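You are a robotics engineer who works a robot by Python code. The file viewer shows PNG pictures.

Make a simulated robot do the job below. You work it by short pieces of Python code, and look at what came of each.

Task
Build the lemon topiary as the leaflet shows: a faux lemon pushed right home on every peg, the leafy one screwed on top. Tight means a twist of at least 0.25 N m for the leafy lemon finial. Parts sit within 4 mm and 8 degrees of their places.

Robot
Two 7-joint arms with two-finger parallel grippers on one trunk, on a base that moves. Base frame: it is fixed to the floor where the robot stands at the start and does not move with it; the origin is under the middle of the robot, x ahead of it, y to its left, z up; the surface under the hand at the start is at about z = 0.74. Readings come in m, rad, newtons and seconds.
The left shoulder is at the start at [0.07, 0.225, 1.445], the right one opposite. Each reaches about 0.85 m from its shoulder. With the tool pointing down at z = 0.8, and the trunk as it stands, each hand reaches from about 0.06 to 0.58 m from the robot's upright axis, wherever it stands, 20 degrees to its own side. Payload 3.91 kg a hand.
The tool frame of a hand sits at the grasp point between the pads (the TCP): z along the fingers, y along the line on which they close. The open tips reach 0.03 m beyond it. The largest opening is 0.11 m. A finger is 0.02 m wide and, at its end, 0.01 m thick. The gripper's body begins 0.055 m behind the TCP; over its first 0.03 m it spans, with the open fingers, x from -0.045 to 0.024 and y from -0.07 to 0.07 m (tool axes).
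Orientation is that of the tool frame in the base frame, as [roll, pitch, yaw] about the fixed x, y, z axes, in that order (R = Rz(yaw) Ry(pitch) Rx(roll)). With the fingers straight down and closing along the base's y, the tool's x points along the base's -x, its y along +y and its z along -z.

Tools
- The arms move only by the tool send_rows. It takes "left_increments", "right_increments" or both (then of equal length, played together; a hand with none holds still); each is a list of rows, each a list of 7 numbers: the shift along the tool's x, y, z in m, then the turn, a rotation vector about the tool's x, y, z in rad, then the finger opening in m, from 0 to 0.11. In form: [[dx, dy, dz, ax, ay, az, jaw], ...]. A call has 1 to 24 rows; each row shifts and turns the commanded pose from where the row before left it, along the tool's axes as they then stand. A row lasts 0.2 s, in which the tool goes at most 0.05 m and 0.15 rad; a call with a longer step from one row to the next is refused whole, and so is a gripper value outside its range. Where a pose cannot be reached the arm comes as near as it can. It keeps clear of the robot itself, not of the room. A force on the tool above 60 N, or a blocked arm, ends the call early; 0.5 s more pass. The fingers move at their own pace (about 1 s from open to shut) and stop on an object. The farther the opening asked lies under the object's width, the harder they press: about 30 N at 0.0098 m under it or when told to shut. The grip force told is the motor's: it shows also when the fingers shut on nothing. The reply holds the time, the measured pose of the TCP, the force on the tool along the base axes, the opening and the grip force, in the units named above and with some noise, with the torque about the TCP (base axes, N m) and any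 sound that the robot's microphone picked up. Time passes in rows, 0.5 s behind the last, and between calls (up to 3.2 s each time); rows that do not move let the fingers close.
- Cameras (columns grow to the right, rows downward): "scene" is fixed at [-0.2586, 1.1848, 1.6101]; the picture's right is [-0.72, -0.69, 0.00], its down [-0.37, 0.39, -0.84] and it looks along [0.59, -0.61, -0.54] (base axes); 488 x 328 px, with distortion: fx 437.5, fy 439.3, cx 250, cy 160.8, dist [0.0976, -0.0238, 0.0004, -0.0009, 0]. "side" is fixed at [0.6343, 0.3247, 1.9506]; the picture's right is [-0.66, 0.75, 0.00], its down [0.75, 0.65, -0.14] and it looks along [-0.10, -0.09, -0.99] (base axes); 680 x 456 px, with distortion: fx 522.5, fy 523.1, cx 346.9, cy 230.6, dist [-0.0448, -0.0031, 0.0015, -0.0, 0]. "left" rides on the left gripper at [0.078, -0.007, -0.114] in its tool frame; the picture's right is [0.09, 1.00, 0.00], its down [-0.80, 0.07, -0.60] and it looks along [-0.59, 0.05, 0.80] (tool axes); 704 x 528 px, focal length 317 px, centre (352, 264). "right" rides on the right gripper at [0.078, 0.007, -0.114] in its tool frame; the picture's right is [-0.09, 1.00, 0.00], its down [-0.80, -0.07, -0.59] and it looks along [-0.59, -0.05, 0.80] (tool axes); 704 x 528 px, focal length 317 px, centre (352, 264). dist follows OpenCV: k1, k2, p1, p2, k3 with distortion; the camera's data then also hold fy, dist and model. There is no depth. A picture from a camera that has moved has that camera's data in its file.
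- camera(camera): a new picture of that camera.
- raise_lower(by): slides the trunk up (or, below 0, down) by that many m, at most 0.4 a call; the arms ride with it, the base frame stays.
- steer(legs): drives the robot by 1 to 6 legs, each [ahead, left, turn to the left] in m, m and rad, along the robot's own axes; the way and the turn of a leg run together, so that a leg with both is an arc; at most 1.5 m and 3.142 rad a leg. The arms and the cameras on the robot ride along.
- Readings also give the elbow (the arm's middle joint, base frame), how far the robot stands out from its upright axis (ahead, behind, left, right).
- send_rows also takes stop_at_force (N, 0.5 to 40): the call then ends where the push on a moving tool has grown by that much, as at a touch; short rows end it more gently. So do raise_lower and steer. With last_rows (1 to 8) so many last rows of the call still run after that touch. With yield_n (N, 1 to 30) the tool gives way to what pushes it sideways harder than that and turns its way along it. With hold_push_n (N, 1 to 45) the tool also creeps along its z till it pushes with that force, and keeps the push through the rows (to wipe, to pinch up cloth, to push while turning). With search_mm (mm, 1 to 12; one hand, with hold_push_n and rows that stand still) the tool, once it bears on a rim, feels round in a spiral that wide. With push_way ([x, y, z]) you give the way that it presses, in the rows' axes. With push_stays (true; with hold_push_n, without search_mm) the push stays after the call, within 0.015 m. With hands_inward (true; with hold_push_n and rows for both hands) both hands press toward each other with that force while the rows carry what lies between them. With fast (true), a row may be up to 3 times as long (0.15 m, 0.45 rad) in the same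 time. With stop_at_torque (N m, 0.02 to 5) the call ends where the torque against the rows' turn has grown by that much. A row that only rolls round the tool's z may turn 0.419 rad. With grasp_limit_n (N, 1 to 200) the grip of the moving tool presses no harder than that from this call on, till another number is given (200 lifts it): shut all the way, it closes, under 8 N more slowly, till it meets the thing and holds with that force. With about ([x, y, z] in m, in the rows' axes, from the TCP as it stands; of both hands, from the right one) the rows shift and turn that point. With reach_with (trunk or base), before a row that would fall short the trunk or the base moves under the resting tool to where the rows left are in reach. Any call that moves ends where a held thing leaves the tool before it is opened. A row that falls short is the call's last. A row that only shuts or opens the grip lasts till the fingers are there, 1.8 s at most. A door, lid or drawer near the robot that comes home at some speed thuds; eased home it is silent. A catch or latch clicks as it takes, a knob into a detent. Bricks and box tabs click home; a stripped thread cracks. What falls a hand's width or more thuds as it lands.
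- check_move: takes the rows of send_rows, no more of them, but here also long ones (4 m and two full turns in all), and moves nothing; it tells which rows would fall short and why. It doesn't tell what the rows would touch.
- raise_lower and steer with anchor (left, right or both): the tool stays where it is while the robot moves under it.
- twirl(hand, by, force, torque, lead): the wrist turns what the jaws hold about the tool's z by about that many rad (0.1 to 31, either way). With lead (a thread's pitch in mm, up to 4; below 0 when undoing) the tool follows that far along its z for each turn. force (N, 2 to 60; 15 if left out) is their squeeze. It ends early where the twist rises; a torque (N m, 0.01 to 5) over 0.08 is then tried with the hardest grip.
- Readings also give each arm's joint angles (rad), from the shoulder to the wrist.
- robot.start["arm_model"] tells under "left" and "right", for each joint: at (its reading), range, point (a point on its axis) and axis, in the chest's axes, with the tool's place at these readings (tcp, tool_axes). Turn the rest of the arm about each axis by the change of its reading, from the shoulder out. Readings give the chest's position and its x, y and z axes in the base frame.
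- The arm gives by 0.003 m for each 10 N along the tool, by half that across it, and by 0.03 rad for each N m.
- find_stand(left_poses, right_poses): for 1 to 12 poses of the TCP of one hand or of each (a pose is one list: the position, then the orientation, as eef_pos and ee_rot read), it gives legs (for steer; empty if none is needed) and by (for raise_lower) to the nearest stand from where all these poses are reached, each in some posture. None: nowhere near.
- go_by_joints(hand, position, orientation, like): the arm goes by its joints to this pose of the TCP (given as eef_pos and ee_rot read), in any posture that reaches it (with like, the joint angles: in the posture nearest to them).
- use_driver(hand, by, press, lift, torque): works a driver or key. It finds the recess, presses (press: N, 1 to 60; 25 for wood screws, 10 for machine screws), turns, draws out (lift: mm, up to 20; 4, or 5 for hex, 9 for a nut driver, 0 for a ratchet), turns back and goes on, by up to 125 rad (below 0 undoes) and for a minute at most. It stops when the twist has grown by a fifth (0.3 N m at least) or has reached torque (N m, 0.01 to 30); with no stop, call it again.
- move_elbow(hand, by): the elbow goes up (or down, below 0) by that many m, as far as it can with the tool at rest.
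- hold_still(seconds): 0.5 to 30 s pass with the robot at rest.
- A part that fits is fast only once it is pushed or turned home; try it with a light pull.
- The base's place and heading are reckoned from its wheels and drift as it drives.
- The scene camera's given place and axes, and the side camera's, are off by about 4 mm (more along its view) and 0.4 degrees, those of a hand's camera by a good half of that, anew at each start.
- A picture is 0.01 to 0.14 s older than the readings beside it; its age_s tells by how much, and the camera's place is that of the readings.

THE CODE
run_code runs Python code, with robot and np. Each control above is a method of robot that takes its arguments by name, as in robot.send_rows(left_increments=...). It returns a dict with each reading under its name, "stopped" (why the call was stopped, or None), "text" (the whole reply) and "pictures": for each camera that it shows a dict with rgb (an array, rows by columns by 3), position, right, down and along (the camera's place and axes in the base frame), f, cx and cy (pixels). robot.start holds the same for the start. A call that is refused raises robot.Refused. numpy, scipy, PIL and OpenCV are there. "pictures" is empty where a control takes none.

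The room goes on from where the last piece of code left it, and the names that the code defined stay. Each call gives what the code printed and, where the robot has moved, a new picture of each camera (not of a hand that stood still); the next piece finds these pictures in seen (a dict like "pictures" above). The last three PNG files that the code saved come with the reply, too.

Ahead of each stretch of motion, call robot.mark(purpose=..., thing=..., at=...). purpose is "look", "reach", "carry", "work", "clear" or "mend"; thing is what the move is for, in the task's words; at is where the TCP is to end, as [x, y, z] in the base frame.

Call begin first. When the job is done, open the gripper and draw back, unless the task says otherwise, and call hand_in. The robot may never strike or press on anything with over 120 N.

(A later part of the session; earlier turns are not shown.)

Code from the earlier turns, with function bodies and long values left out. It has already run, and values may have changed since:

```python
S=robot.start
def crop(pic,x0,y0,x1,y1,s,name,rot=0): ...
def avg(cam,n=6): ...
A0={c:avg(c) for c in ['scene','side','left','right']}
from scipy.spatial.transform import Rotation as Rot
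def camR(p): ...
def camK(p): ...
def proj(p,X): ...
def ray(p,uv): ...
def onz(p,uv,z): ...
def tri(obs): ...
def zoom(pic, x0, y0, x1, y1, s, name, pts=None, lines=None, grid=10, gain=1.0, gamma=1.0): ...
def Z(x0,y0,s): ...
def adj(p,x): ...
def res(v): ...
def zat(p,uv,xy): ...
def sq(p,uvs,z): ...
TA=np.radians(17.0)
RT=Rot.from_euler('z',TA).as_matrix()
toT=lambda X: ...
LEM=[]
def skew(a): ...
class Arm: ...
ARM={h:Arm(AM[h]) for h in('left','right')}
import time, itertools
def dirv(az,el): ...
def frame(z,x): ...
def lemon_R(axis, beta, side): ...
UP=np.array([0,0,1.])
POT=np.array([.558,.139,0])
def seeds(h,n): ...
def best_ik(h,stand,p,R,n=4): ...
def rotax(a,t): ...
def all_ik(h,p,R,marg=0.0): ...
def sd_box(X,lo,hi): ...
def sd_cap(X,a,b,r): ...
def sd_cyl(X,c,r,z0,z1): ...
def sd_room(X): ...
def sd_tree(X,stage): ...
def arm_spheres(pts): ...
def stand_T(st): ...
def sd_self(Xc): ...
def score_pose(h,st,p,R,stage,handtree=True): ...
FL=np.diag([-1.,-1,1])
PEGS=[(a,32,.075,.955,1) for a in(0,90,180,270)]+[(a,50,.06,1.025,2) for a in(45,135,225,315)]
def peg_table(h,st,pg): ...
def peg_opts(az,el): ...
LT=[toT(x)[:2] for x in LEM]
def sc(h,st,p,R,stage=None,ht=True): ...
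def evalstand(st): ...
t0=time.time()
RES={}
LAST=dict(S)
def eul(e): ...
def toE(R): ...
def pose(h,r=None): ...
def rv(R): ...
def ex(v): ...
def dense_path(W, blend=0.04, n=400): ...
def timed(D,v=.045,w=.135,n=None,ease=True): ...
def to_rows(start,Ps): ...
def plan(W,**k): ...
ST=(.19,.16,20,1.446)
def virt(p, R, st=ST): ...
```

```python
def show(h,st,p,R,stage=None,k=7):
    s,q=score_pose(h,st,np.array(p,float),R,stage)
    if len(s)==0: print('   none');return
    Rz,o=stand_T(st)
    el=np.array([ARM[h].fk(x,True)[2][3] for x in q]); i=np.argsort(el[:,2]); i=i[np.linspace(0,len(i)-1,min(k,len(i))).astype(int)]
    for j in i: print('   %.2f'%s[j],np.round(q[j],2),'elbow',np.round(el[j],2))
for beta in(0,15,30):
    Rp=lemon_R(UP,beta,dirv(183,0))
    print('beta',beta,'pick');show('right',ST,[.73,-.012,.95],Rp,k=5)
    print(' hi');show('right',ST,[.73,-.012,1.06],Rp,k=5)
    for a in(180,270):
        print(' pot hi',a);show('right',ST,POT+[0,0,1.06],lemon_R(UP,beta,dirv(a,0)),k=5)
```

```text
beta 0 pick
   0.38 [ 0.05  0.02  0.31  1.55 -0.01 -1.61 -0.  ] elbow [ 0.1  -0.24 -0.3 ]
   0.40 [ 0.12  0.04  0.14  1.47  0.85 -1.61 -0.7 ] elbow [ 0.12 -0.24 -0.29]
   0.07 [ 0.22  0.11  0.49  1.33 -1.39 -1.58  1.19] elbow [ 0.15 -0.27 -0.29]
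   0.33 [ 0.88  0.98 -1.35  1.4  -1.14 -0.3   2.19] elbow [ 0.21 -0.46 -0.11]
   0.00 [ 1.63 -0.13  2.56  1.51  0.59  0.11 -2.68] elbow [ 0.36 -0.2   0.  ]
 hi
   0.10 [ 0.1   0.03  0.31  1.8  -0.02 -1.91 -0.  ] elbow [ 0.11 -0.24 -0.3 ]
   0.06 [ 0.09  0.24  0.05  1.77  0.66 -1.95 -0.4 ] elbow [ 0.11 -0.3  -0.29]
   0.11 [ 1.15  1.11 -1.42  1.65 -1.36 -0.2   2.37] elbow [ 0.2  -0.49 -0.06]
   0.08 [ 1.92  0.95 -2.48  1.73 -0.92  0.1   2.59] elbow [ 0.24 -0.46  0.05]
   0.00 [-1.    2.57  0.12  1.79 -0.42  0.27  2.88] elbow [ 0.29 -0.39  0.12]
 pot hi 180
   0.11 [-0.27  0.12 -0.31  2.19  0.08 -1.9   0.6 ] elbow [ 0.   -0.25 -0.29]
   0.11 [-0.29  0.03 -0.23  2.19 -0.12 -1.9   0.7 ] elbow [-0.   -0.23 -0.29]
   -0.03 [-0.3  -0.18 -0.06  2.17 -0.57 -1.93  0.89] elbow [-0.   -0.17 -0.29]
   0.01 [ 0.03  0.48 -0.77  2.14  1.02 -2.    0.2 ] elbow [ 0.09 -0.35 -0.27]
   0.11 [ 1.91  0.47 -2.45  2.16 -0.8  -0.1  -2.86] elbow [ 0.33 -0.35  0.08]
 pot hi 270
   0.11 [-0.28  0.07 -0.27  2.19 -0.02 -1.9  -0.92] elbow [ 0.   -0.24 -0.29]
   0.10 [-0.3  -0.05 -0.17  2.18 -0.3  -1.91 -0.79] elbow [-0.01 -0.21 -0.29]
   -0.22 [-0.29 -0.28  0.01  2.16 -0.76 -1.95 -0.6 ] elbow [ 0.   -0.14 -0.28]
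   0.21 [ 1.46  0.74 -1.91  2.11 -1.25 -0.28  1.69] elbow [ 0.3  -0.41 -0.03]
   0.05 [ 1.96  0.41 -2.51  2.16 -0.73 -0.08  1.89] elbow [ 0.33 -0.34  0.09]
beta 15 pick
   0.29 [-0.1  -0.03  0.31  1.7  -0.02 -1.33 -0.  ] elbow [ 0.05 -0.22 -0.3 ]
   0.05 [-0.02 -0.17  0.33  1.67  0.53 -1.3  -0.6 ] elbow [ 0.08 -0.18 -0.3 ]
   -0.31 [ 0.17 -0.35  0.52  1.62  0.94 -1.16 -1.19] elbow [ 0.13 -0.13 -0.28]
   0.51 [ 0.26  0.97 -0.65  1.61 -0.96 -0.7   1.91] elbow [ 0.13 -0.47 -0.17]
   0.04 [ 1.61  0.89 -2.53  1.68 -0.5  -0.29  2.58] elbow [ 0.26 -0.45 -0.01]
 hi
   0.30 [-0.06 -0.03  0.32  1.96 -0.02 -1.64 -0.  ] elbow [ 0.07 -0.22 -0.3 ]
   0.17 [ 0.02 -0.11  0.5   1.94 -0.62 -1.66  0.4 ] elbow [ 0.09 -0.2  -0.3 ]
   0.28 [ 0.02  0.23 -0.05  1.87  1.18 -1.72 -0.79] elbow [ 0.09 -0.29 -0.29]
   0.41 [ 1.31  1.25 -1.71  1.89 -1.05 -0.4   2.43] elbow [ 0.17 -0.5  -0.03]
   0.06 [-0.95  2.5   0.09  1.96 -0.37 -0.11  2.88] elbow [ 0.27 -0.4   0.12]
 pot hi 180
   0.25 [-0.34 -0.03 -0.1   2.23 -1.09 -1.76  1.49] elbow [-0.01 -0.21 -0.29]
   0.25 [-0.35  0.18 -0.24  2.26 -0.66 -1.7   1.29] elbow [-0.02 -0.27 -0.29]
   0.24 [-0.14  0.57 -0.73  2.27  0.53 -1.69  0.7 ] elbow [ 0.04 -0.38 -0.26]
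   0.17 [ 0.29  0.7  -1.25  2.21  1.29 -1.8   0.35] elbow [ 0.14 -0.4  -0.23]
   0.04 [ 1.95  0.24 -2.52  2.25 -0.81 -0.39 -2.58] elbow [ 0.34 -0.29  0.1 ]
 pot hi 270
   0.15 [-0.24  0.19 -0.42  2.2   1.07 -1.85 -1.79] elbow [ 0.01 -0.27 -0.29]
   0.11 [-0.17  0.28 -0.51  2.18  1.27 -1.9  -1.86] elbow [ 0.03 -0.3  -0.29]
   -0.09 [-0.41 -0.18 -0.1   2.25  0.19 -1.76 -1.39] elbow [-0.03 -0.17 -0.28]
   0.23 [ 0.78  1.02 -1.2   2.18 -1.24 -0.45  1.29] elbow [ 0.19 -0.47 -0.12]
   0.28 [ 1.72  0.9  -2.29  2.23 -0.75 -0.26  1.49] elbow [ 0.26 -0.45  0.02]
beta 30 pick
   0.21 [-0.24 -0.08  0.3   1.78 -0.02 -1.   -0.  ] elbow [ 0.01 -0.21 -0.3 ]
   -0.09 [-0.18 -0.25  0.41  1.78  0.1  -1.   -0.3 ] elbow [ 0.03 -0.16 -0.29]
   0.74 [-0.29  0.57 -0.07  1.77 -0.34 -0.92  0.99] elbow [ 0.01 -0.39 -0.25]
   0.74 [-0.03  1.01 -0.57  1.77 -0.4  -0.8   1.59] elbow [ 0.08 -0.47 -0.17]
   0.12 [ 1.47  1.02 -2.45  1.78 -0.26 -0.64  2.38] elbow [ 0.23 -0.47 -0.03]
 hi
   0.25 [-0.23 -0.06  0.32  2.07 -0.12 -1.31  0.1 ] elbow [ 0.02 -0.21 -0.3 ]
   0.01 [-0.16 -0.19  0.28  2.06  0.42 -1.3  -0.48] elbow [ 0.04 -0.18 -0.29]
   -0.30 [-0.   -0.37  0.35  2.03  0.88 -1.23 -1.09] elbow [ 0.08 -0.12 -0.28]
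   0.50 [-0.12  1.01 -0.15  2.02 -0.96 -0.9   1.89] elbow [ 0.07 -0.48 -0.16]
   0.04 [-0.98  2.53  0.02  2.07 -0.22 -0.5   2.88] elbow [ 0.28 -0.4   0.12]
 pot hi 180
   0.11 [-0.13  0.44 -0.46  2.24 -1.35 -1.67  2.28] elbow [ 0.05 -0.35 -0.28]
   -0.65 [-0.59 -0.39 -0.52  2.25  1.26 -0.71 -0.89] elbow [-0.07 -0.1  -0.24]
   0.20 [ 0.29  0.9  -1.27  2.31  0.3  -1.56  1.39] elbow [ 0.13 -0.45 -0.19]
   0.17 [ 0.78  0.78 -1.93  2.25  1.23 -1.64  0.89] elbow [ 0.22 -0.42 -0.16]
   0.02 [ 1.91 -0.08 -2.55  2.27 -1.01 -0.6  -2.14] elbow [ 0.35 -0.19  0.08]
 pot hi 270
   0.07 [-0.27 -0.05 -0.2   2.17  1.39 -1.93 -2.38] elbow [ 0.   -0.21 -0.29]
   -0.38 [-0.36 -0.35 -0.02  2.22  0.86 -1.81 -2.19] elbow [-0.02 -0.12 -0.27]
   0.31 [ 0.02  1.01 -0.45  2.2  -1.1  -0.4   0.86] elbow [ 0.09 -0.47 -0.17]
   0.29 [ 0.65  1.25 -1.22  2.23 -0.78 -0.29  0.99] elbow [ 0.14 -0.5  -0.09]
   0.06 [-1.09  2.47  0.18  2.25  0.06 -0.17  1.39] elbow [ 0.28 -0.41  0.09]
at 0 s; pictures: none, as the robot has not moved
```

```python
_score_pose=score_pose
def score_pose(h,st,p,R,stage,handtree=True):
    s,q=_score_pose(h,st,p,R,stage,handtree)
    if len(s):
        k=(q[:,1]>.3)&(q[:,0]>-.7)&(q[:,1]<2.0); s,q=s[k],q[k]
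    return s,q
def peg_opts(az,el):
    ax=dirv(az,el); up=UP-ax*ax[2]; up/=np.linalg.norm(up); lat=np.cross(up,ax)
    for beta in(15,30,45,55):
        for phi in(0,-20,20,-40,40,-60,60,-90,90):
            R=lemon_R(ax,beta,up*np.cos(np.radians(phi))+lat*np.sin(np.radians(phi)))
            yield (beta,phi,0),R
for st in [(.19,.16,20,1.40),(.14,.17,20,1.36),(.15,.22,15,1.36)]:
    print(st,'far picks',[round(max(sc('right',st,[*LT[i],.79],lemon_R(UP,45,dirv(a,0)),2) for a in(180,135,225)),2) for i in(3,7,8)])
    for pg in PEGS:
        T=peg_table('right',st,pg); b=sorted(T,key=lambda k:-T[k][0])[:3]
        print('  ',pg[0],' | '.join(f'{k[:2]} {T[k][0]:.2f} {np.round(T[k][1],1)}' for k in b))
```

```text
(0.19, 0.16, 20, 1.4) far picks [np.float64(0.57), np.float64(0.3), np.float64(0.52)]
   0 (55, -60) 0.74 [ 0.9  1.1 -1.6  1.6 -0.6  0.5  1.8] | (45, -60) 0.66 [ 1.1  1.  -1.8  1.5 -0.7  0.6  1.8] | (55, -40) 0.66 [ 1.   1.1 -1.6  1.8 -0.7  0.1  2.1]
   90 (55, 20) 0.21 [ 0.   0.4 -0.8  2.  -0.  -1.7 -0.1] | (55, 40) 0.18 [ 0.3  0.5 -1.2  1.9 -0.5 -1.7  0.8]
   180 (55, 90) 0.43 [ 0.3  1.  -2.   1.9  1.   0.1 -0.5] | (45, 90) 0.38 [-0.1  1.  -1.5  2.   0.9 -0.  -0.7] | (55, 0) 0.19 [ 1.6  0.4 -2.3  2.2 -0.9 -0.5  0.4]
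   270 (15, 90) 0.70 [ 0.   1.2 -0.8  1.7 -0.7  0.6 -1.2] | (30, 90) 0.66 [ 1.   1.2 -1.9  1.6 -0.6  0.9 -1.1] | (30, 60) 0.66 [ 0.9  1.2 -1.6  1.8 -0.8  0.5 -1.6]
   45 (55, -60) 0.59 [ 1.4  0.9 -1.9  1.7 -0.9  0.6  1.2] | (55, -40) 0.55 [ 1.5  0.9 -2.   1.9 -0.8  0.2  1.6] | (45, -40) 0.51 [ 1.6  0.8 -2.   1.8 -0.9  0.3  1.6]
   135 (55, -20) 0.34 [ 1.8  0.5 -2.2  2.  -0.9  0.3  0.8] | (45, -20) 0.29 [ 1.8  0.3 -2.2  2.  -1.   0.2  0.9] | (45, 0) 0.28 [ 1.6  0.6 -2.1  2.2 -1.1 -0.2  1.1]
   225 (55, 90) 0.29 [ 0.2  1.4 -1.   2.  -0.5  0.6 -0.4] | (55, 60) 0.27 [ 0.4  1.2 -0.9  2.  -1.1  0.3 -0.7] | (55, 40) 0.22 [ 1.5  1.1 -2.   2.1 -1.   0.3 -0.6]
   315 (15, -90) 0.55 [ 0.9  1.3 -1.4  2.  -0.8  0.3  1.8] | (15, -60) 0.50 [ 1.1  1.3 -1.6  2.  -0.8  0.2  2.4] | (30, -90) 0.45 [-0.3  1.2 -0.2  2.  -0.8  0.1  1.6]
(0.14, 0.17, 20, 1.36) far picks [np.float64(0.54), np.float64(0.21), np.float64(0.47)]
   0 (55, -60) 0.74 [ 1.2  1.1 -1.8  1.6 -0.6  0.6  1.9] | (55, -40) 0.63 [ 1.4  1.  -1.9  1.7 -0.7  0.3  2.2] | (45, -60) 0.60 [ 1.3  0.9 -1.9  1.4 -0.8  0.7  1.8]
   90 (55, 40) 0.16 [ 0.2  0.4 -0.9  1.9 -0.7 -1.8  0.7] | (55, 0) 0.14 [ 1.7  0.3 -2.3  1.8 -0.9  0.   1.8] | (55, 20) 0.12 [ 0.1  0.4 -0.8  2.   0.3 -1.7 -0.5]
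   180 (55, 90) 0.29 [ 0.6  1.2 -2.2  2.1  1.   0.  -0.4] | (45, 90) 0.24 [ 0.6  1.1 -2.2  2.1  1.1 -0.2 -0.5] | (30, 90) 0.20 [-0.3  1.  -1.2  2.2  1.  -0.3 -0.9]
   270 (15, 90) 0.75 [ 0.4  1.3 -1.   1.7 -0.7  0.7 -1.1] | (15, 60) 0.67 [ 0.2  1.3 -0.8  1.8 -0.8  0.5 -1.6] | (15, 40) 0.58 [ 0.1  1.3 -0.7  1.9 -0.8  0.4 -1.9]
   45 (55, -40) 0.55 [ 1.6  0.9 -2.   1.8 -0.8  0.4  1.6] | (55, -60) 0.51 [ 1.5  0.8 -2.   1.6 -1.   0.8  1.2] | (55, -20) 0.51 [ 1.6  1.  -1.9  2.  -0.9  0.   1.9]
   135 (55, -20) 0.35 [ 1.8  0.6 -2.1  1.9 -1.1  0.4  0.6] | (45, -20) 0.34 [ 1.8  0.4 -2.2  2.  -1.1  0.3  0.7] | (45, 0) 0.31 [ 1.8  0.6 -2.1  2.1 -1.1  0.   1. ]
   225 (55, 90) 0.34 [ 0.7  1.5 -1.3  2.  -0.5  0.7 -0.3] | (45, 60) 0.21 [ 1.5  1.4 -2.   2.1 -0.8  0.4 -0.5] | (55, 40) 0.20 [ 1.9  1.1 -2.3  2.  -0.9  0.5 -0.6]
   315 (30, -90) 0.54 [-0.1  1.3 -0.3  2.  -0.9  0.3  1.7] | (15, -90) 0.49 [ 1.1  1.3 -1.4  1.9 -0.9  0.4  1.8] | (15, -60) 0.47 [ 1.4  1.3 -1.7  1.9 -0.9  0.3  2.4]
(0.15, 0.22, 15, 1.36) far picks [np.float64(0.37), 0, np.float64(0.32)]
   0 (55, -60) 0.68 [ 1.3  1.  -1.9  1.5 -0.6  0.7  1.8] | (55, -40) 0.62 [ 1.4  1.  -1.9  1.7 -0.7  0.3  2.1] | (45, -60) 0.55 [ 1.3  0.9 -1.9  1.4 -0.9  0.8  1.7]
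   90 (55, 0) 0.30 [ 1.7  0.4 -2.2  1.9 -1.  -0.   1.7] | (55, 40) 0.20 [ 0.2  0.6 -0.9  2.  -0.5 -1.7  0.6] | (55, 20) 0.17 [-0.   0.3 -0.6  2.  -0.2 -1.7 -0.3]
   180 (55, 90) 0.29 [ 0.5  1.3 -2.   2.1  0.8  0.2 -0.4] | (45, 90) 0.24 [ 0.5  1.2 -2.   2.1  0.9 -0.  -0.5] | (30, 90) 0.19 [ 0.4  1.1 -2.1  2.2  1.2 -0.3 -0.7]
   270 (15, 90) 0.75 [ 0.9  1.3 -1.7  1.7 -0.6  0.8 -1.1] | (15, 60) 0.65 [ 0.9  1.4 -1.5  1.8 -0.7  0.6 -1.6] | (15, 40) 0.62 [ 0.2  1.3 -0.8  1.8 -0.8  0.4 -2. ]
   45 (55, -20) 0.51 [ 1.6  1.  -1.9  2.  -0.9  0.   1.8] | (55, -60) 0.49 [ 1.6  0.8 -2.   1.6 -1.   0.8  1.1] | (55, -40) 0.48 [ 1.7  0.9 -2.1  1.8 -0.8  0.4  1.5]
   135 (55, -20) 0.38 [ 1.8  0.6 -2.2  2.  -1.1  0.4  0.6] | (45, -20) 0.31 [ 1.9  0.4 -2.3  2.  -1.1  0.3  0.7] | (55, 0) 0.24 [ 1.9  0.8 -2.3  2.2 -0.8  0.1  0.8]
   225 (55, 90) 0.41 [ 0.9  1.5 -1.6  1.9 -0.6  0.8 -0.4] | (55, 60) 0.29 [ 1.3  1.3 -1.8  2.  -1.1  0.6 -0.7] | (45, 60) 0.25 [ 0.4  1.3 -0.7  2.1 -1.2  0.3 -0.7]
   315 (30, -90) 0.57 [ 0.3  1.4 -0.6  1.9 -0.8  0.4  1.7] | (45, -90) 0.50 [-0.5  1.1  0.1  2.  -0.8  0.3  1.5] | (55, -90) 0.48 [-0.5  0.7  0.3  2.  -0.9  0.2  1.3]
at 0 s; pictures: none, as the robot has not moved
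```

```python
def peg_opts(az,el):
    ax=dirv(az,el); up=UP-ax*ax[2]; up/=np.linalg.norm(up); lat=np.cross(up,ax)
    for beta in((30,45) if el<40 else (20,35,45)):
        for phi in((0,-25,25) if el<40 else (0,-35,35)):
            R=lemon_R(ax,beta,up*np.cos(np.radians(phi))+lat*np.sin(np.radians(phi)))
            yield (beta,phi,0),R
def score_pose(h,st,p,R,stage,handtree=True):
    s,q=_score_pose(h,st,p,R,stage,handtree)
    if len(s):
        k=(q[:,1]>.15)&(q[:,0]>-.7)&(q[:,1]<2.0); s,q=s[k],q[k]
    return s,q
t0=time.time(); RES={}
for ub in(.06,.11,.16):
  for wb in(.12,.2,.28):
    for hd in(0,15,30):
        st=(ub,wb,hd,1.44)
        pg=[max([v[0] for v in peg_table('right',st,p).values()]+[0]) for p in PEGS]
        pk={zc:[max(sc('right',st[:3]+(zc,),[*LT[i],.79],lemon_R(UP,45,dirv(a,0)),2) for a in(180,150)) for i in(2,0,3,7)] for zc in(1.44,1.36,1.25)}
        RES[st]=(np.array(pg),pk)
for st in sorted(RES,key=lambda s:-RES[s][0].min())[:16]: print(st,np.round(RES[st][0],2),{k:np.round(v,2).tolist() for k,v in RES[st][1].items()})
print(time.time()-t0)
```

```text
(0.06, 0.2, 30, 1.44) [0.53 0.33 0.36 0.75 0.46 0.35 0.34 0.47] {1.44: [0.45, 0.0, 0.0, 0.0], 1.36: [0.86, 0.52, 0.0, 0.0], 1.25: [0.75, 0.84, 0.67, 0.44]}
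(0.06, 0.28, 30, 1.44) [0.43 0.34 0.32 0.62 0.4  0.34 0.46 0.42] {1.44: [0.2, 0.0, 0.0, 0.0], 1.36: [0.72, 0.0, 0.0, 0.0], 1.25: [0.79, 0.72, 0.29, 0.0]}
(0.16, 0.28, 0, 1.44) [0.45 0.3  0.36 0.48 0.46 0.4  0.38 0.46] {1.44: [0.4, 0.0, 0.0, 0.0], 1.36: [0.83, 0.44, 0.0, 0.0], 1.25: [0.99, 0.95, 0.6, 0.36]}
(0.11, 0.2, 30, 1.44) [0.56 0.31 0.29 0.53 0.47 0.29 0.31 0.42] {1.44: [0.66, 0.08, 0.0, 0.0], 1.36: [1.0, 0.73, 0.36, 0.02], 1.25: [0.75, 0.73, 0.89, 0.76]}
(0.11, 0.28, 15, 1.44) [0.47 0.31 0.33 0.57 0.45 0.37 0.29 0.53] {1.44: [0.37, 0.0, 0.0, 0.0], 1.36: [0.79, 0.34, 0.0, 0.0], 1.25: [1.01, 0.89, 0.53, 0.31]}
(0.06, 0.28, 15, 1.44) [0.29 0.35 0.39 0.56 0.4  0.38 0.41 0.52] {1.44: [0, 0, 0, 0], 1.36: [0.66, 0.0, 0.0, 0.0], 1.25: [1.04, 0.68, 0.09, 0.0]}
(0.06, 0.12, 30, 1.44) [0.54 0.27 0.43 0.67 0.45 0.42 0.41 0.33] {1.44: [0.56, 0.17, 0.0, 0.0], 1.36: [0.98, 0.76, 0.34, 0.0], 1.25: [0.83, 0.78, 0.89, 0.62]}
(0.11, 0.2, 15, 1.44) [0.45 0.27 0.37 0.67 0.48 0.4  0.44 0.41] {1.44: [0.52, 0.0, 0.0, 0.0], 1.36: [0.95, 0.67, 0.17, 0.0], 1.25: [0.87, 1.01, 0.8, 0.56]}
(0.06, 0.2, 15, 1.44) [0.26 0.33 0.46 0.63 0.45 0.42 0.49 0.44] {1.44: [0.19, 0.0, 0.0, 0.0], 1.36: [0.76, 0.41, 0.0, 0.0], 1.25: [1.03, 0.93, 0.53, 0.01]}
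(0.16, 0.28, 15, 1.44) [0.52 0.3  0.28 0.57 0.46 0.25 0.23 0.43] {1.44: [0.59, 0.0, 0.0, 0.0], 1.36: [0.94, 0.59, 0.1, 0.0], 1.25: [0.75, 0.85, 0.78, 0.66]}
(0.16, 0.2, 15, 1.44) [0.53 0.22 0.31 0.69 0.49 0.37 0.3  0.36] {1.44: [0.72, 0.34, 0.0, 0.0], 1.36: [1.08, 0.85, 0.53, 0.26], 1.25: [0.73, 0.82, 1.01, 0.85]}
(0.11, 0.12, 30, 1.44) [0.54 0.22 0.38 0.65 0.52 0.41 0.33 0.33] {1.44: [0.74, 0.48, 0.0, 0.0], 1.36: [1.09, 0.85, 0.64, 0.35], 1.25: [0.69, 0.66, 0.87, 0.89]}
(0.16, 0.28, 30, 1.44) [0.56 0.31 0.23 0.72 0.39 0.23 0.22 0.46] {1.44: [0.65, 0.0, 0.0, 0.0], 1.36: [0.83, 0.58, 0.19, 0.12], 1.25: [0.82, 0.71, 0.79, 0.78]}
(0.11, 0.28, 30, 1.44) [0.5  0.31 0.24 0.7  0.41 0.21 0.35 0.46] {1.44: [0.48, 0.0, 0.0, 0.0], 1.36: [0.8, 0.37, 0.0, 0.0], 1.25: [0.72, 0.83, 0.61, 0.51]}
(0.16, 0.12, 30, 1.44) [0.61 0.17 0.32 0.57 0.54 0.37 0.19 0.32] {1.44: [0.85, 0.66, 0.33, 0.0], 1.36: [0.93, 0.79, 0.84, 0.66], 1.25: [0.59, 0.62, 0.72, 1.08]}
(0.16, 0.2, 30, 1.44) [0.56 0.34 0.23 0.6  0.47 0.26 0.15 0.28] {1.44: [0.75, 0.39, 0.0, 0.0], 1.36: [0.91, 0.72, 0.62, 0.49], 1.25: [0.71, 0.62, 0.79, 0.93]}
13.089693784713745
at 0 s; pictures: none, as the robot has not moved
```

```python
t0=time.time(); RES={}
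for ub in(.09,.13,.17):
  for wb in(.14,.2,.26):
    for hd in(10,20,30):
      for zc in(1.30,1.37):
        st=(ub,wb,hd,zc)
        pk=[max(sc('right',st,[*LT[i],.79],lemon_R(UP,45,dirv(a,0)),2) for a in(180,150)) for i in(2,0,3,8,7)]
        if pk[2]<.15: continue
        pg=[max([v[0] for v in peg_table('right',st,p).values()]+[0]) for p in PEGS]
        RES[st]=(np.array(pg),np.array(pk))
for st in sorted(RES,key=lambda s:-RES[s][0].min())[:14]: print(st,np.round(RES[st][0],2),np.round(RES[st][1],2))
print(time.time()-t0)
# probe the chest's reach limit with the left hand (nothing moves)
p,R=pose('left')
for tgt in ([.25,.1,1.08],[.2,.1,1.08],[.15,.1,1.08],[.25,0,1.0],[.2,0,1.0],[.15,0,1.0],[.1,0,.95]):
    print(tgt,robot.check_move(left_increments=to_rows((p,R),[(np.array(tgt),R,.11)]))['text'])
```

```text
(0.09, 0.2, 20, 1.3) [0.34 0.24 0.14 0.47 0.38 0.29 0.15 0.22] [1.06 0.9  0.54 0.42 0.19]
(0.09, 0.14, 30, 1.37) [0.47 0.27 0.16 0.6  0.39 0.35 0.14 0.21] [1.   0.78 0.4  0.23 0.  ]
(0.13, 0.2, 30, 1.37) [0.43 0.28 0.14 0.51 0.33 0.2  0.12 0.26] [0.99 0.74 0.41 0.39 0.17]
(0.09, 0.14, 30, 1.3) [0.38 0.28 0.1  0.48 0.36 0.31 0.17 0.16] [0.93 0.74 0.79 0.68 0.54]
(0.13, 0.14, 30, 1.37) [0.47 0.27 0.12 0.48 0.37 0.29 0.09 0.22] [1.02 0.82 0.62 0.53 0.38]
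(0.13, 0.2, 20, 1.37) [0.47 0.18 0.09 0.44 0.42 0.27 0.1  0.23] [0.99 0.73 0.34 0.23 0.  ]
(0.09, 0.14, 20, 1.37) [0.47 0.08 0.25 0.57 0.43 0.43 0.37 0.32] [0.95 0.73 0.28 0.   0.  ]
(0.09, 0.14, 10, 1.3) [0.41 0.   0.27 0.55 0.39 0.41 0.42 0.32] [1.08 0.95 0.56 0.27 0.  ]
(0.09, 0.14, 20, 1.3) [0.39 0.   0.13 0.39 0.44 0.36 0.27 0.24] [0.99 0.95 0.71 0.54 0.36]
(0.09, 0.2, 10, 1.3) [0.37 0.   0.14 0.4  0.38 0.4  0.26 0.24] [1.07 0.82 0.38 0.11 0.  ]
(0.09, 0.2, 30, 1.3) [0.28 0.23 0.   0.53 0.32 0.17 0.06 0.22] [1.03 0.81 0.61 0.56 0.39]
(0.09, 0.26, 20, 1.3) [0.29 0.23 0.   0.51 0.29 0.22 0.3  0.22] [1.05 0.71 0.25 0.2  0.  ]
(0.09, 0.26, 30, 1.3) [0.28 0.15 0.   0.6  0.19 0.09 0.17 0.32] [1.02 0.71 0.33 0.37 0.08]
(0.13, 0.14, 10, 1.3) [0.42 0.   0.19 0.48 0.44 0.46 0.29 0.35] [0.95 0.97 0.78 0.59 0.45]
15.160260200500488
[0.25, 0.1, 1.08] left hand would fall short: row 1 (row 1: joint 5, 7 at its end (1 is at the shoulder); short by 0.069 m and 0.0 rad; the last pose is in reach with the trunk moved by -0.05 m; with reach_with the robot looks for a place from which the rows are in reach)
[0.2, 0.1, 1.08] left hand would fall short: row 1 (row 1: joint 5, 7 at its end (1 is at the shoulder); short by 0.107 m and 0.0 rad; the last pose is in reach with the trunk moved by -0.4 m; with reach_with the robot looks for a place from which the rows are in reach)
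[0.15, 0.1, 1.08] left hand would fall short: row 1 (row 1: joint 5, 7 at its end (1 is at the shoulder); short by 0.147 m and 0.0 rad; the last pose is in reach with the trunk moved by -0.55 m; with reach_with the robot looks for a place from which the rows are in reach)
[0.25, 0, 1.0] left hand would fall short: row 1 (row 1: joint 5, 7 at its end (1 is at the shoulder); short by 0.089 m and 0.0 rad; another posture of the arm reaches the last pose; with reach_with the robot looks for a place from which the rows are in reach)
[0.2, 0, 1.0] left hand would fall short: row 1 (row 1: joint 5, 7 at its end (1 is at the shoulder); short by 0.137 m and 0.0 rad; another posture of the arm reaches the last pose; with reach_with the robot looks for a place from which the rows are in reach)
[0.15, 0, 1.0] left hand would fall short: row 1 (row 1: joint 5, 7 at its end (1 is at the shoulder); short by 0.181 m and 0.0 rad; another posture of the arm reaches the last pose; with reach_with the robot looks for a place from which the rows are in reach)
[0.1, 0, 0.95] left hand would fall short: row 1 (row 1: joint 5, 7 at its end (1 is at the shoulder); short by 0.193 m and 0.0 rad; another posture of the arm reaches the last pose; with reach_with the robot looks for a place from which the rows are in reach)
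at 0 s; pictures: scene, side
```

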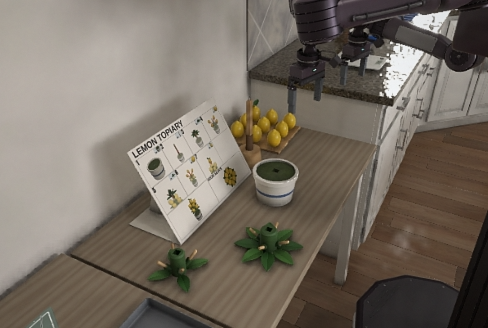

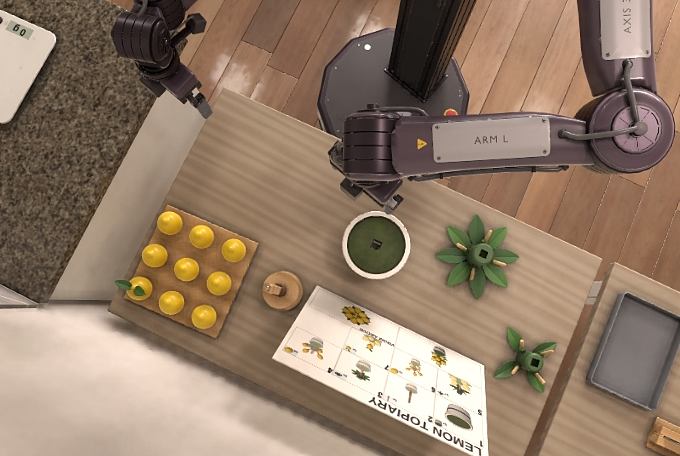

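```python
ST=(.11,.17,22,1.446)
def branch(h,st,Ps,stage=None,ht=True,jump=.45,q0=None,lam=.05):
    # best continuous posture branch along poses; returns (min score, list of q)
    prev=None;hist=[]
    for p,R,*_ in Ps:
        s,q=score_pose(h,st,np.array(p,float),R,stage,ht)
        if len(s)==0: return -9,len(hist)
        c=np.exp(-np.minimum(s,.6)*10)
        if prev is None:
            cost=c+(0 if q0 is None else np.where(np.abs(q-q0).max(1)<jump,np.abs(q-q0).sum(1)*lam,1e6)); back=None
        else:
            D=np.abs(prev[1][:,None]-q[None]); M=prev[0][:,None]+np.where(D.max(-1)<jump,lam*(D**2).sum(-1)*5,1e6); back=M.argmin(0); cost=M.min(0)+c
        if cost.min()>1e5: return -8,len(hist)
        prev=(cost,q); hist.append((q,s,back))
    i=prev[0].argmin(); Q=[];ss=[]
    for q,s,back in hist[::-1]:
        Q.append(q[i]);ss.append(s[i]); i=back[i] if back is not None else i
    return min(ss),np.array(Q[::-1])
for beta in(0,10,20,30):
  for a0,a1 in((183,180),(183,270),(273,270)):
    Rp=lemon_R(UP,beta,dirv(a0,0)); Rq=lemon_R(UP,beta,dirv(a1,0)); zg=.955
    W=[(np.array([.70,-.012,1.07]),Rp,.06),(np.array([.73,-.012,zg]),Rp,.06,0),(np.array([.73,-.012,zg+.12]),Rp,.06),(POT+[0,0,zg+.12],Rq,.06),(POT+[0,0,zg+.045],Rq,.06)]
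    Ps=timed(dense_path(W),v=.025,w=.1,ease=False); m,Q=branch('right',ST,Ps)
    print(beta,a0,a1,round(m,2),(np.round(Q[0],2),np.round(Q[-1],2)) if m>-5 else Q)
```

```text
0 183 180 0.04 (array([ 1.66,  1.  , -2.18,  1.47, -1.05,  0.1 ,  2.38]), array([ 1.06,  0.83, -1.53,  1.77, -1.29, -0.4 ,  2.83]))
0 183 270 0.27 (array([ 1.66,  1.  , -2.18,  1.47, -1.05,  0.1 ,  2.38]), array([ 1.48,  0.75, -2.09,  1.81, -1.02, -0.2 ,  1.41]))
0 273 270 0.31 (array([ 1.62,  1.01, -2.11,  1.46, -1.08,  0.08,  0.79]), array([ 1.48,  0.75, -2.09,  1.81, -1.02, -0.2 ,  1.41]))
10 183 180 0.0 (array([ 1.41,  1.16, -1.83,  1.61, -1.05, -0.2 ,  2.33]), array([ 0.84,  0.84, -1.32,  1.85, -1.32, -0.7 ,  2.82]))
10 183 270 0.35 (array([ 1.41,  1.16, -1.83,  1.61, -1.05, -0.2 ,  2.33]), array([ 1.44,  0.9 , -2.07,  1.88, -0.84, -0.2 ,  1.27]))
10 273 270 0.39 (array([ 1.54,  1.12, -2.01,  1.46, -1.  ,  0.17,  0.7 ]), array([ 1.44,  0.9 , -2.07,  1.88, -0.84, -0.2 ,  1.27]))
20 183 180 -8 17
20 183 270 0.44 (array([ 1.29,  1.26, -1.74,  1.75, -0.9 , -0.4 ,  2.29]), array([ 1.12,  1.08, -1.72,  1.89, -0.78, -0.2 ,  1.03]))
20 273 270 0.44 (array([ 1.43,  1.2 , -1.89,  1.43, -0.92,  0.3 ,  0.61]), array([ 1.12,  1.08, -1.72,  1.89, -0.78, -0.2 ,  1.03]))
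30 183 180 0.34 (array([-0.1 ,  0.23,  0.38,  1.85, -0.73, -1.21,  0.79]), array([ 0.14,  0.84, -0.83,  2.04, -0.5 , -1.3 ,  1.89]))
30 183 270 0.42 (array([ 0.22,  1.21, -0.57,  1.84, -0.81, -0.7 ,  1.97]), array([ 0.33,  1.08, -0.82,  1.87, -0.87, -0.2 ,  0.71]))
30 273 270 0.46 (array([ 1.17,  1.24, -1.59,  1.37, -0.91,  0.42,  0.5 ]), array([ 1.35,  1.13, -2.1 ,  1.91, -0.44, -0.04,  0.99]))
at 0 s; pictures: none, as the robot has not moved
```

```python
Rstem=lemon_R(UP,20,dirv(273,0)); pstem=np.array([.73,-.012,.955]); pre=pstem-Rstem[:,2]*.12
show('right',ST,pre,Rstem)
s,q=score_pose('right',ST,pre,Rstem,None); qt=q[np.argmin(np.abs(q-[1.2,1.2,-1.6,1.5,-1.0,.25,.55]).sum(1))]; print(qt)
q0=np.array(S['right_joint angles'])
for t in np.linspace(0,1,9):
    p,R,P_,_=ARM['right'].fk(q0+(qt-q0)*t,True); print(np.round(p+S['chest position'],3),np.round(R[:,2],2),np.round(P_[3]+S['chest position'],2))
th=np.radians(ST[2])+TA; d=(RT@[ST[0],ST[1],0])[:2]
V=np.array([[np.sin(th),-(1-np.cos(th))],[1-np.cos(th),np.sin(th)]])/th; leg=np.linalg.solve(V,d); print(d,leg,th)
print(virt(pre,Rstem))
```

```text
0.02 [ 0.43  0.18  0.49  1.35  0.76 -1.99 -2.48] elbow [ 0.2  -0.29 -0.26]
   0.06 [ 0.75  1.09 -0.74  1.16 -1.41  0.    0.22] elbow [ 0.18 -0.49 -0.1 ]
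   0.22 [ 1.03  1.18 -1.22  1.22 -1.24  0.2   0.33] elbow [ 0.18 -0.5  -0.06]
   0.47 [ 1.52  1.2  -1.94  1.3  -0.99  0.4   0.5 ] elbow [ 0.19 -0.5  -0.01]
   0.17 [1.66 0.19 2.2  1.2  1.3  0.14 2.09] elbow [ 0.36 -0.3   0.01]
   0.06 [ 1.88  1.11 -2.51  1.36 -0.71  0.54  0.7 ] elbow [ 0.21 -0.49  0.03]
   0.08 [1.84 0.34 2.49 1.3  1.   0.4  1.88] elbow [ 0.34 -0.34  0.06]
[ 1.2472  1.2044 -1.5505  1.2589 -1.1333  0.3     0.4001]
[ 0.534 -0.161  1.038] [ 0.01  0.   -1.  ] [ 0.19 -0.19  1.17]
[ 0.607 -0.155  1.079] [ 0.32 -0.05 -0.95] [ 0.22 -0.24  1.18]
[ 0.653 -0.145  1.111] [ 0.53 -0.02 -0.85] [ 0.24 -0.28  1.21]
[ 0.674 -0.145  1.121] [ 0.62  0.05 -0.79] [ 0.26 -0.33  1.24]
[ 0.675 -0.167  1.113] [ 0.61  0.13 -0.78] [ 0.27 -0.37  1.27]
[ 0.657 -0.215  1.094] [ 0.53  0.18 -0.83] [ 0.27 -0.41  1.31]
[ 0.622 -0.285  1.076] [ 0.4   0.21 -0.89] [ 0.25 -0.44  1.35]
[ 0.567 -0.364  1.067] [ 0.25  0.24 -0.94] [ 0.23 -0.47  1.38]
[ 0.496 -0.437  1.069] [ 0.12  0.32 -0.94] [ 0.19 -0.5   1.41]
[0.0555 0.1947] [0.1196 0.1683] 0.6806784082777886
(array([ 0.4373, -0.383 ,  1.0677]), array([[-0.2747, -0.9563,  0.1   ],
       [-0.8986,  0.2924,  0.3271],
       [-0.342 ,  0.    , -0.9397]]))
at 0 s; pictures: none, as the robot has not moved
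```

```python
def virt(p,R,st):
    Rz,o=stand_T(st); return Rz.T@(np.array(p)-o)+np.array(S['chest position']),Rz.T@R
def do(r,quiet=False):
    global LAST
    LAST={**LAST,**r}
    if not quiet: print(r['text'])
    return r
pv,Rv=virt(pre,Rstem,ST); print(pv)
robot.mark(purpose='reach',thing='stem',at=(RT@pstem).tolist())
r=do(robot.go_by_joints(hand='right',position=pv.tolist(),orientation=toE(Rv).tolist(),like=[1.35,1.2,-1.7,1.27,-1.07,.34,.44]))
if r['stopped'] is None:
    r=do(robot.steer(legs=[[float(leg[0]),float(leg[1]),float(th)-.002]]))
```

```text
[ 0.494  -0.4372  1.0677]
clock: 4.0
left_eef_pos: [0.4576, 0.2177, 1.0824]
left_ee_rot: [3.141, -0.001, -3.141]
left_wrist_force: [-0.1, -0.2, 0.0]
left_wrist_torque: [-0.01, -0.02, 0.01]
left_opening: 0.11
left_finger_force: 0.0
left_joint angles: [1.253, 0.852, -1.477, 1.738, -1.457, -0.23, 2.435]
left_elbow: [0.2697, 0.4367, 1.3802]
right_eef_pos: [0.4938, -0.4372, 1.0679]
right_ee_rot: [3.141, 0.349, -1.899]
right_wrist_force: [0.3, -0.4, -0.2]
right_wrist_torque: [-0.02, -0.02, -0.02]
right_opening: 0.1099
right_finger_force: 0.0
right_joint angles: [1.251, 1.223, -1.559, 1.292, -1.122, 0.295, 0.412]
right_elbow: [0.1831, -0.5004, 1.4094]
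trunk travel left (down, up): [-0.94, 0.0]
robot x, y, heading: [0.0009, -0.0027, 0.002]
stands out: [0.564, 0.265, 0.506, 0.571]
chest position: [0.0056, -0.0004, 1.4474]
chest axes: [[1.0, 0.0, -0.004], [0.0, 1.0, 0.0009], [0.004, -0.0009, 1.0]]
clock: 6.8
left_eef_pos: [0.2617, 0.6572, 1.082]
left_ee_rot: [-3.141, -0.004, -2.438]
left_wrist_force: [0.5, 0.3, 0.7]
left_wrist_torque: [0.03, 0.0, 0.0]
left_opening: 0.11
left_finger_force: 0.1
left_joint angles: [1.253, 0.852, -1.477, 1.737, -1.457, -0.23, 2.433]
left_elbow: [-0.0209, 0.7012, 1.3823]
right_eef_pos: [0.7118, 0.1808, 1.0676]
right_ee_rot: [-3.142, 0.347, -1.199]
right_wrist_force: [-0.2, 0.0, 0.1]
right_wrist_torque: [0.01, -0.04, 0.0]
right_opening: 0.1099
right_finger_force: 0.0
right_joint angles: [1.251, 1.222, -1.559, 1.292, -1.124, 0.295, 0.412]
right_elbow: [0.5212, -0.0689, 1.4067]
trunk travel left (down, up): [-0.942, -0.002]
robot x, y, heading: [0.0527, 0.1958, 0.704]
stands out: [0.565, 0.265, 0.508, 0.57]
chest position: [0.0583, 0.1973, 1.4467]
chest axes: [[0.7633, 0.646, -0.0046], [-0.646, 0.7633, 0.0001], [0.0036, 0.0029, 1.0]]
at 7 s; pictures: scene, right, left, side
```

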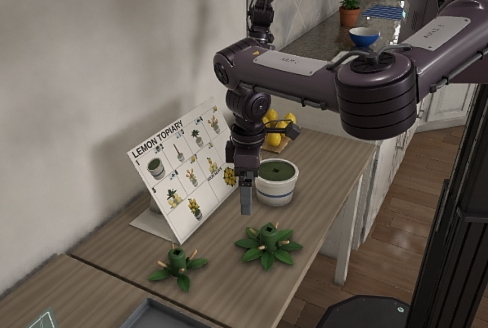

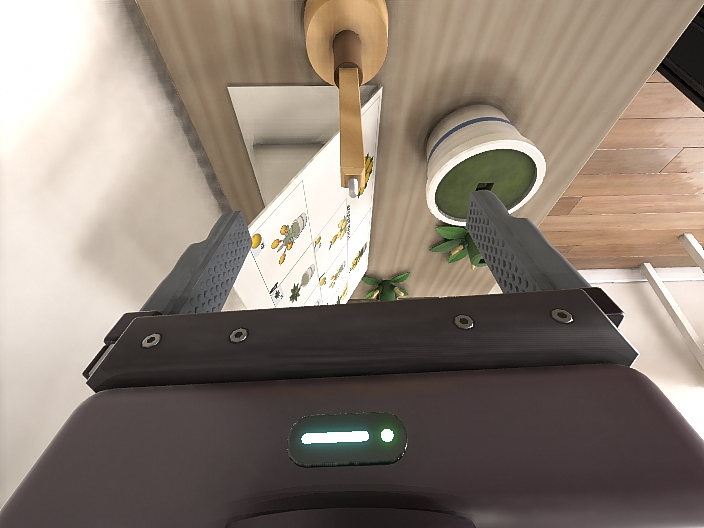

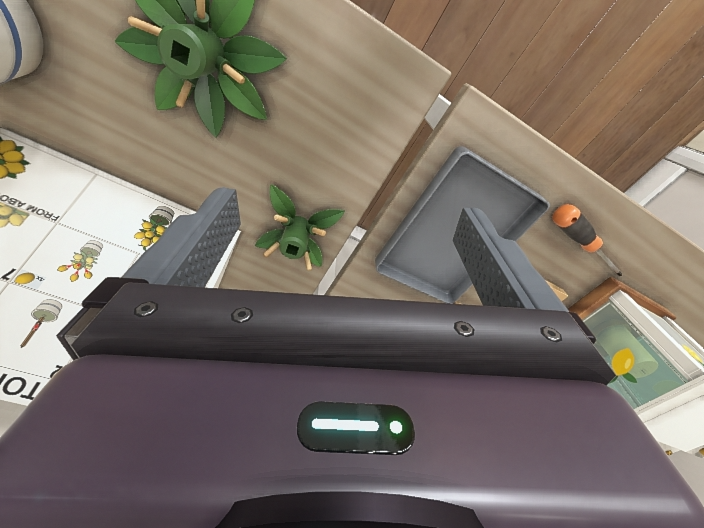

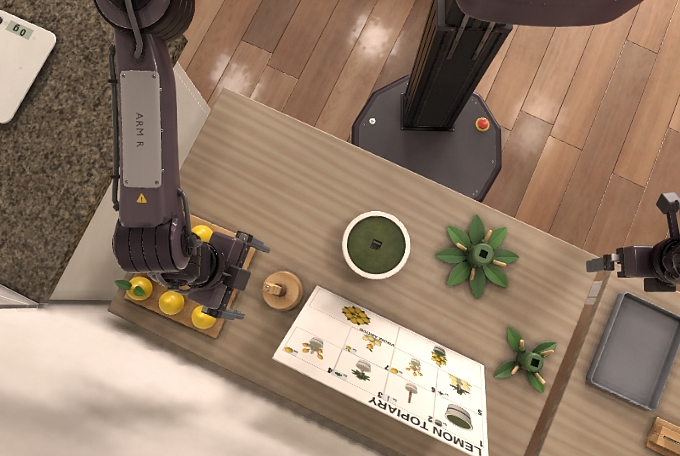

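```python
def avg(cam,n=4):
    acc=[];pos=[];ax=[]
    for i in range(n):
        p=robot.camera(camera=cam)['pictures'][cam]; acc.append(p['rgb'].astype(np.float32)); pos.append(p['position']); ax.append([p['right'],p['down'],p['along']])
    p=dict(p); p['rgb']=np.clip(np.mean(acc,0)+.5,0,255).astype(np.uint8); p['position']=np.mean(pos,0); p['right'],p['down'],p['along']=np.mean(ax,0); p['sd']=np.std(pos,0)
    return p
A1={c:avg(c) for c in ['left','right']}
for c in A1:
    p,R=pose(c); print(c,A1[c]['sd'],R.T@(A1[c]['position']-p),camR(A1[c])@R)
    p,R=pose(c,S); print(c,R.T@(A0[c]['position']-p),camR(A0[c])@R)
zoom(A1['right'],290,0,410,210,7,'a.png')
zoom(A1['right'],345,95,555,310,6,'b.png',gamma=.8)
zoom(A1['left'],105,0,355,280,5,'c.png',gamma=.8)
```

```text
left [0. 0. 0.] [ 0.0773 -0.0069 -0.1121] [[ 0.0894  0.996   0.0005]
 [-0.8007  0.0722 -0.5947]
 [-0.5924  0.0528  0.8039]]
left [ 0.0795 -0.0068 -0.1113] [[ 0.0865  0.9962 -0.0014]
 [-0.8007  0.0687 -0.5951]
 [-0.5928  0.0526  0.8036]]
right [0. 0. 0.] [ 0.0774  0.0073 -0.1131] [[-0.0855  0.9963 -0.0006]
 [-0.8003 -0.069  -0.5956]
 [-0.5934 -0.0504  0.8033]]
right [ 0.0767  0.0088 -0.1144] [[-0.0885  0.9961 -0.0012]
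 [-0.8018 -0.0719 -0.5932]
 [-0.591  -0.0515  0.805 ]]
at 7 s; pictures: a.png, b.png, c.png
```

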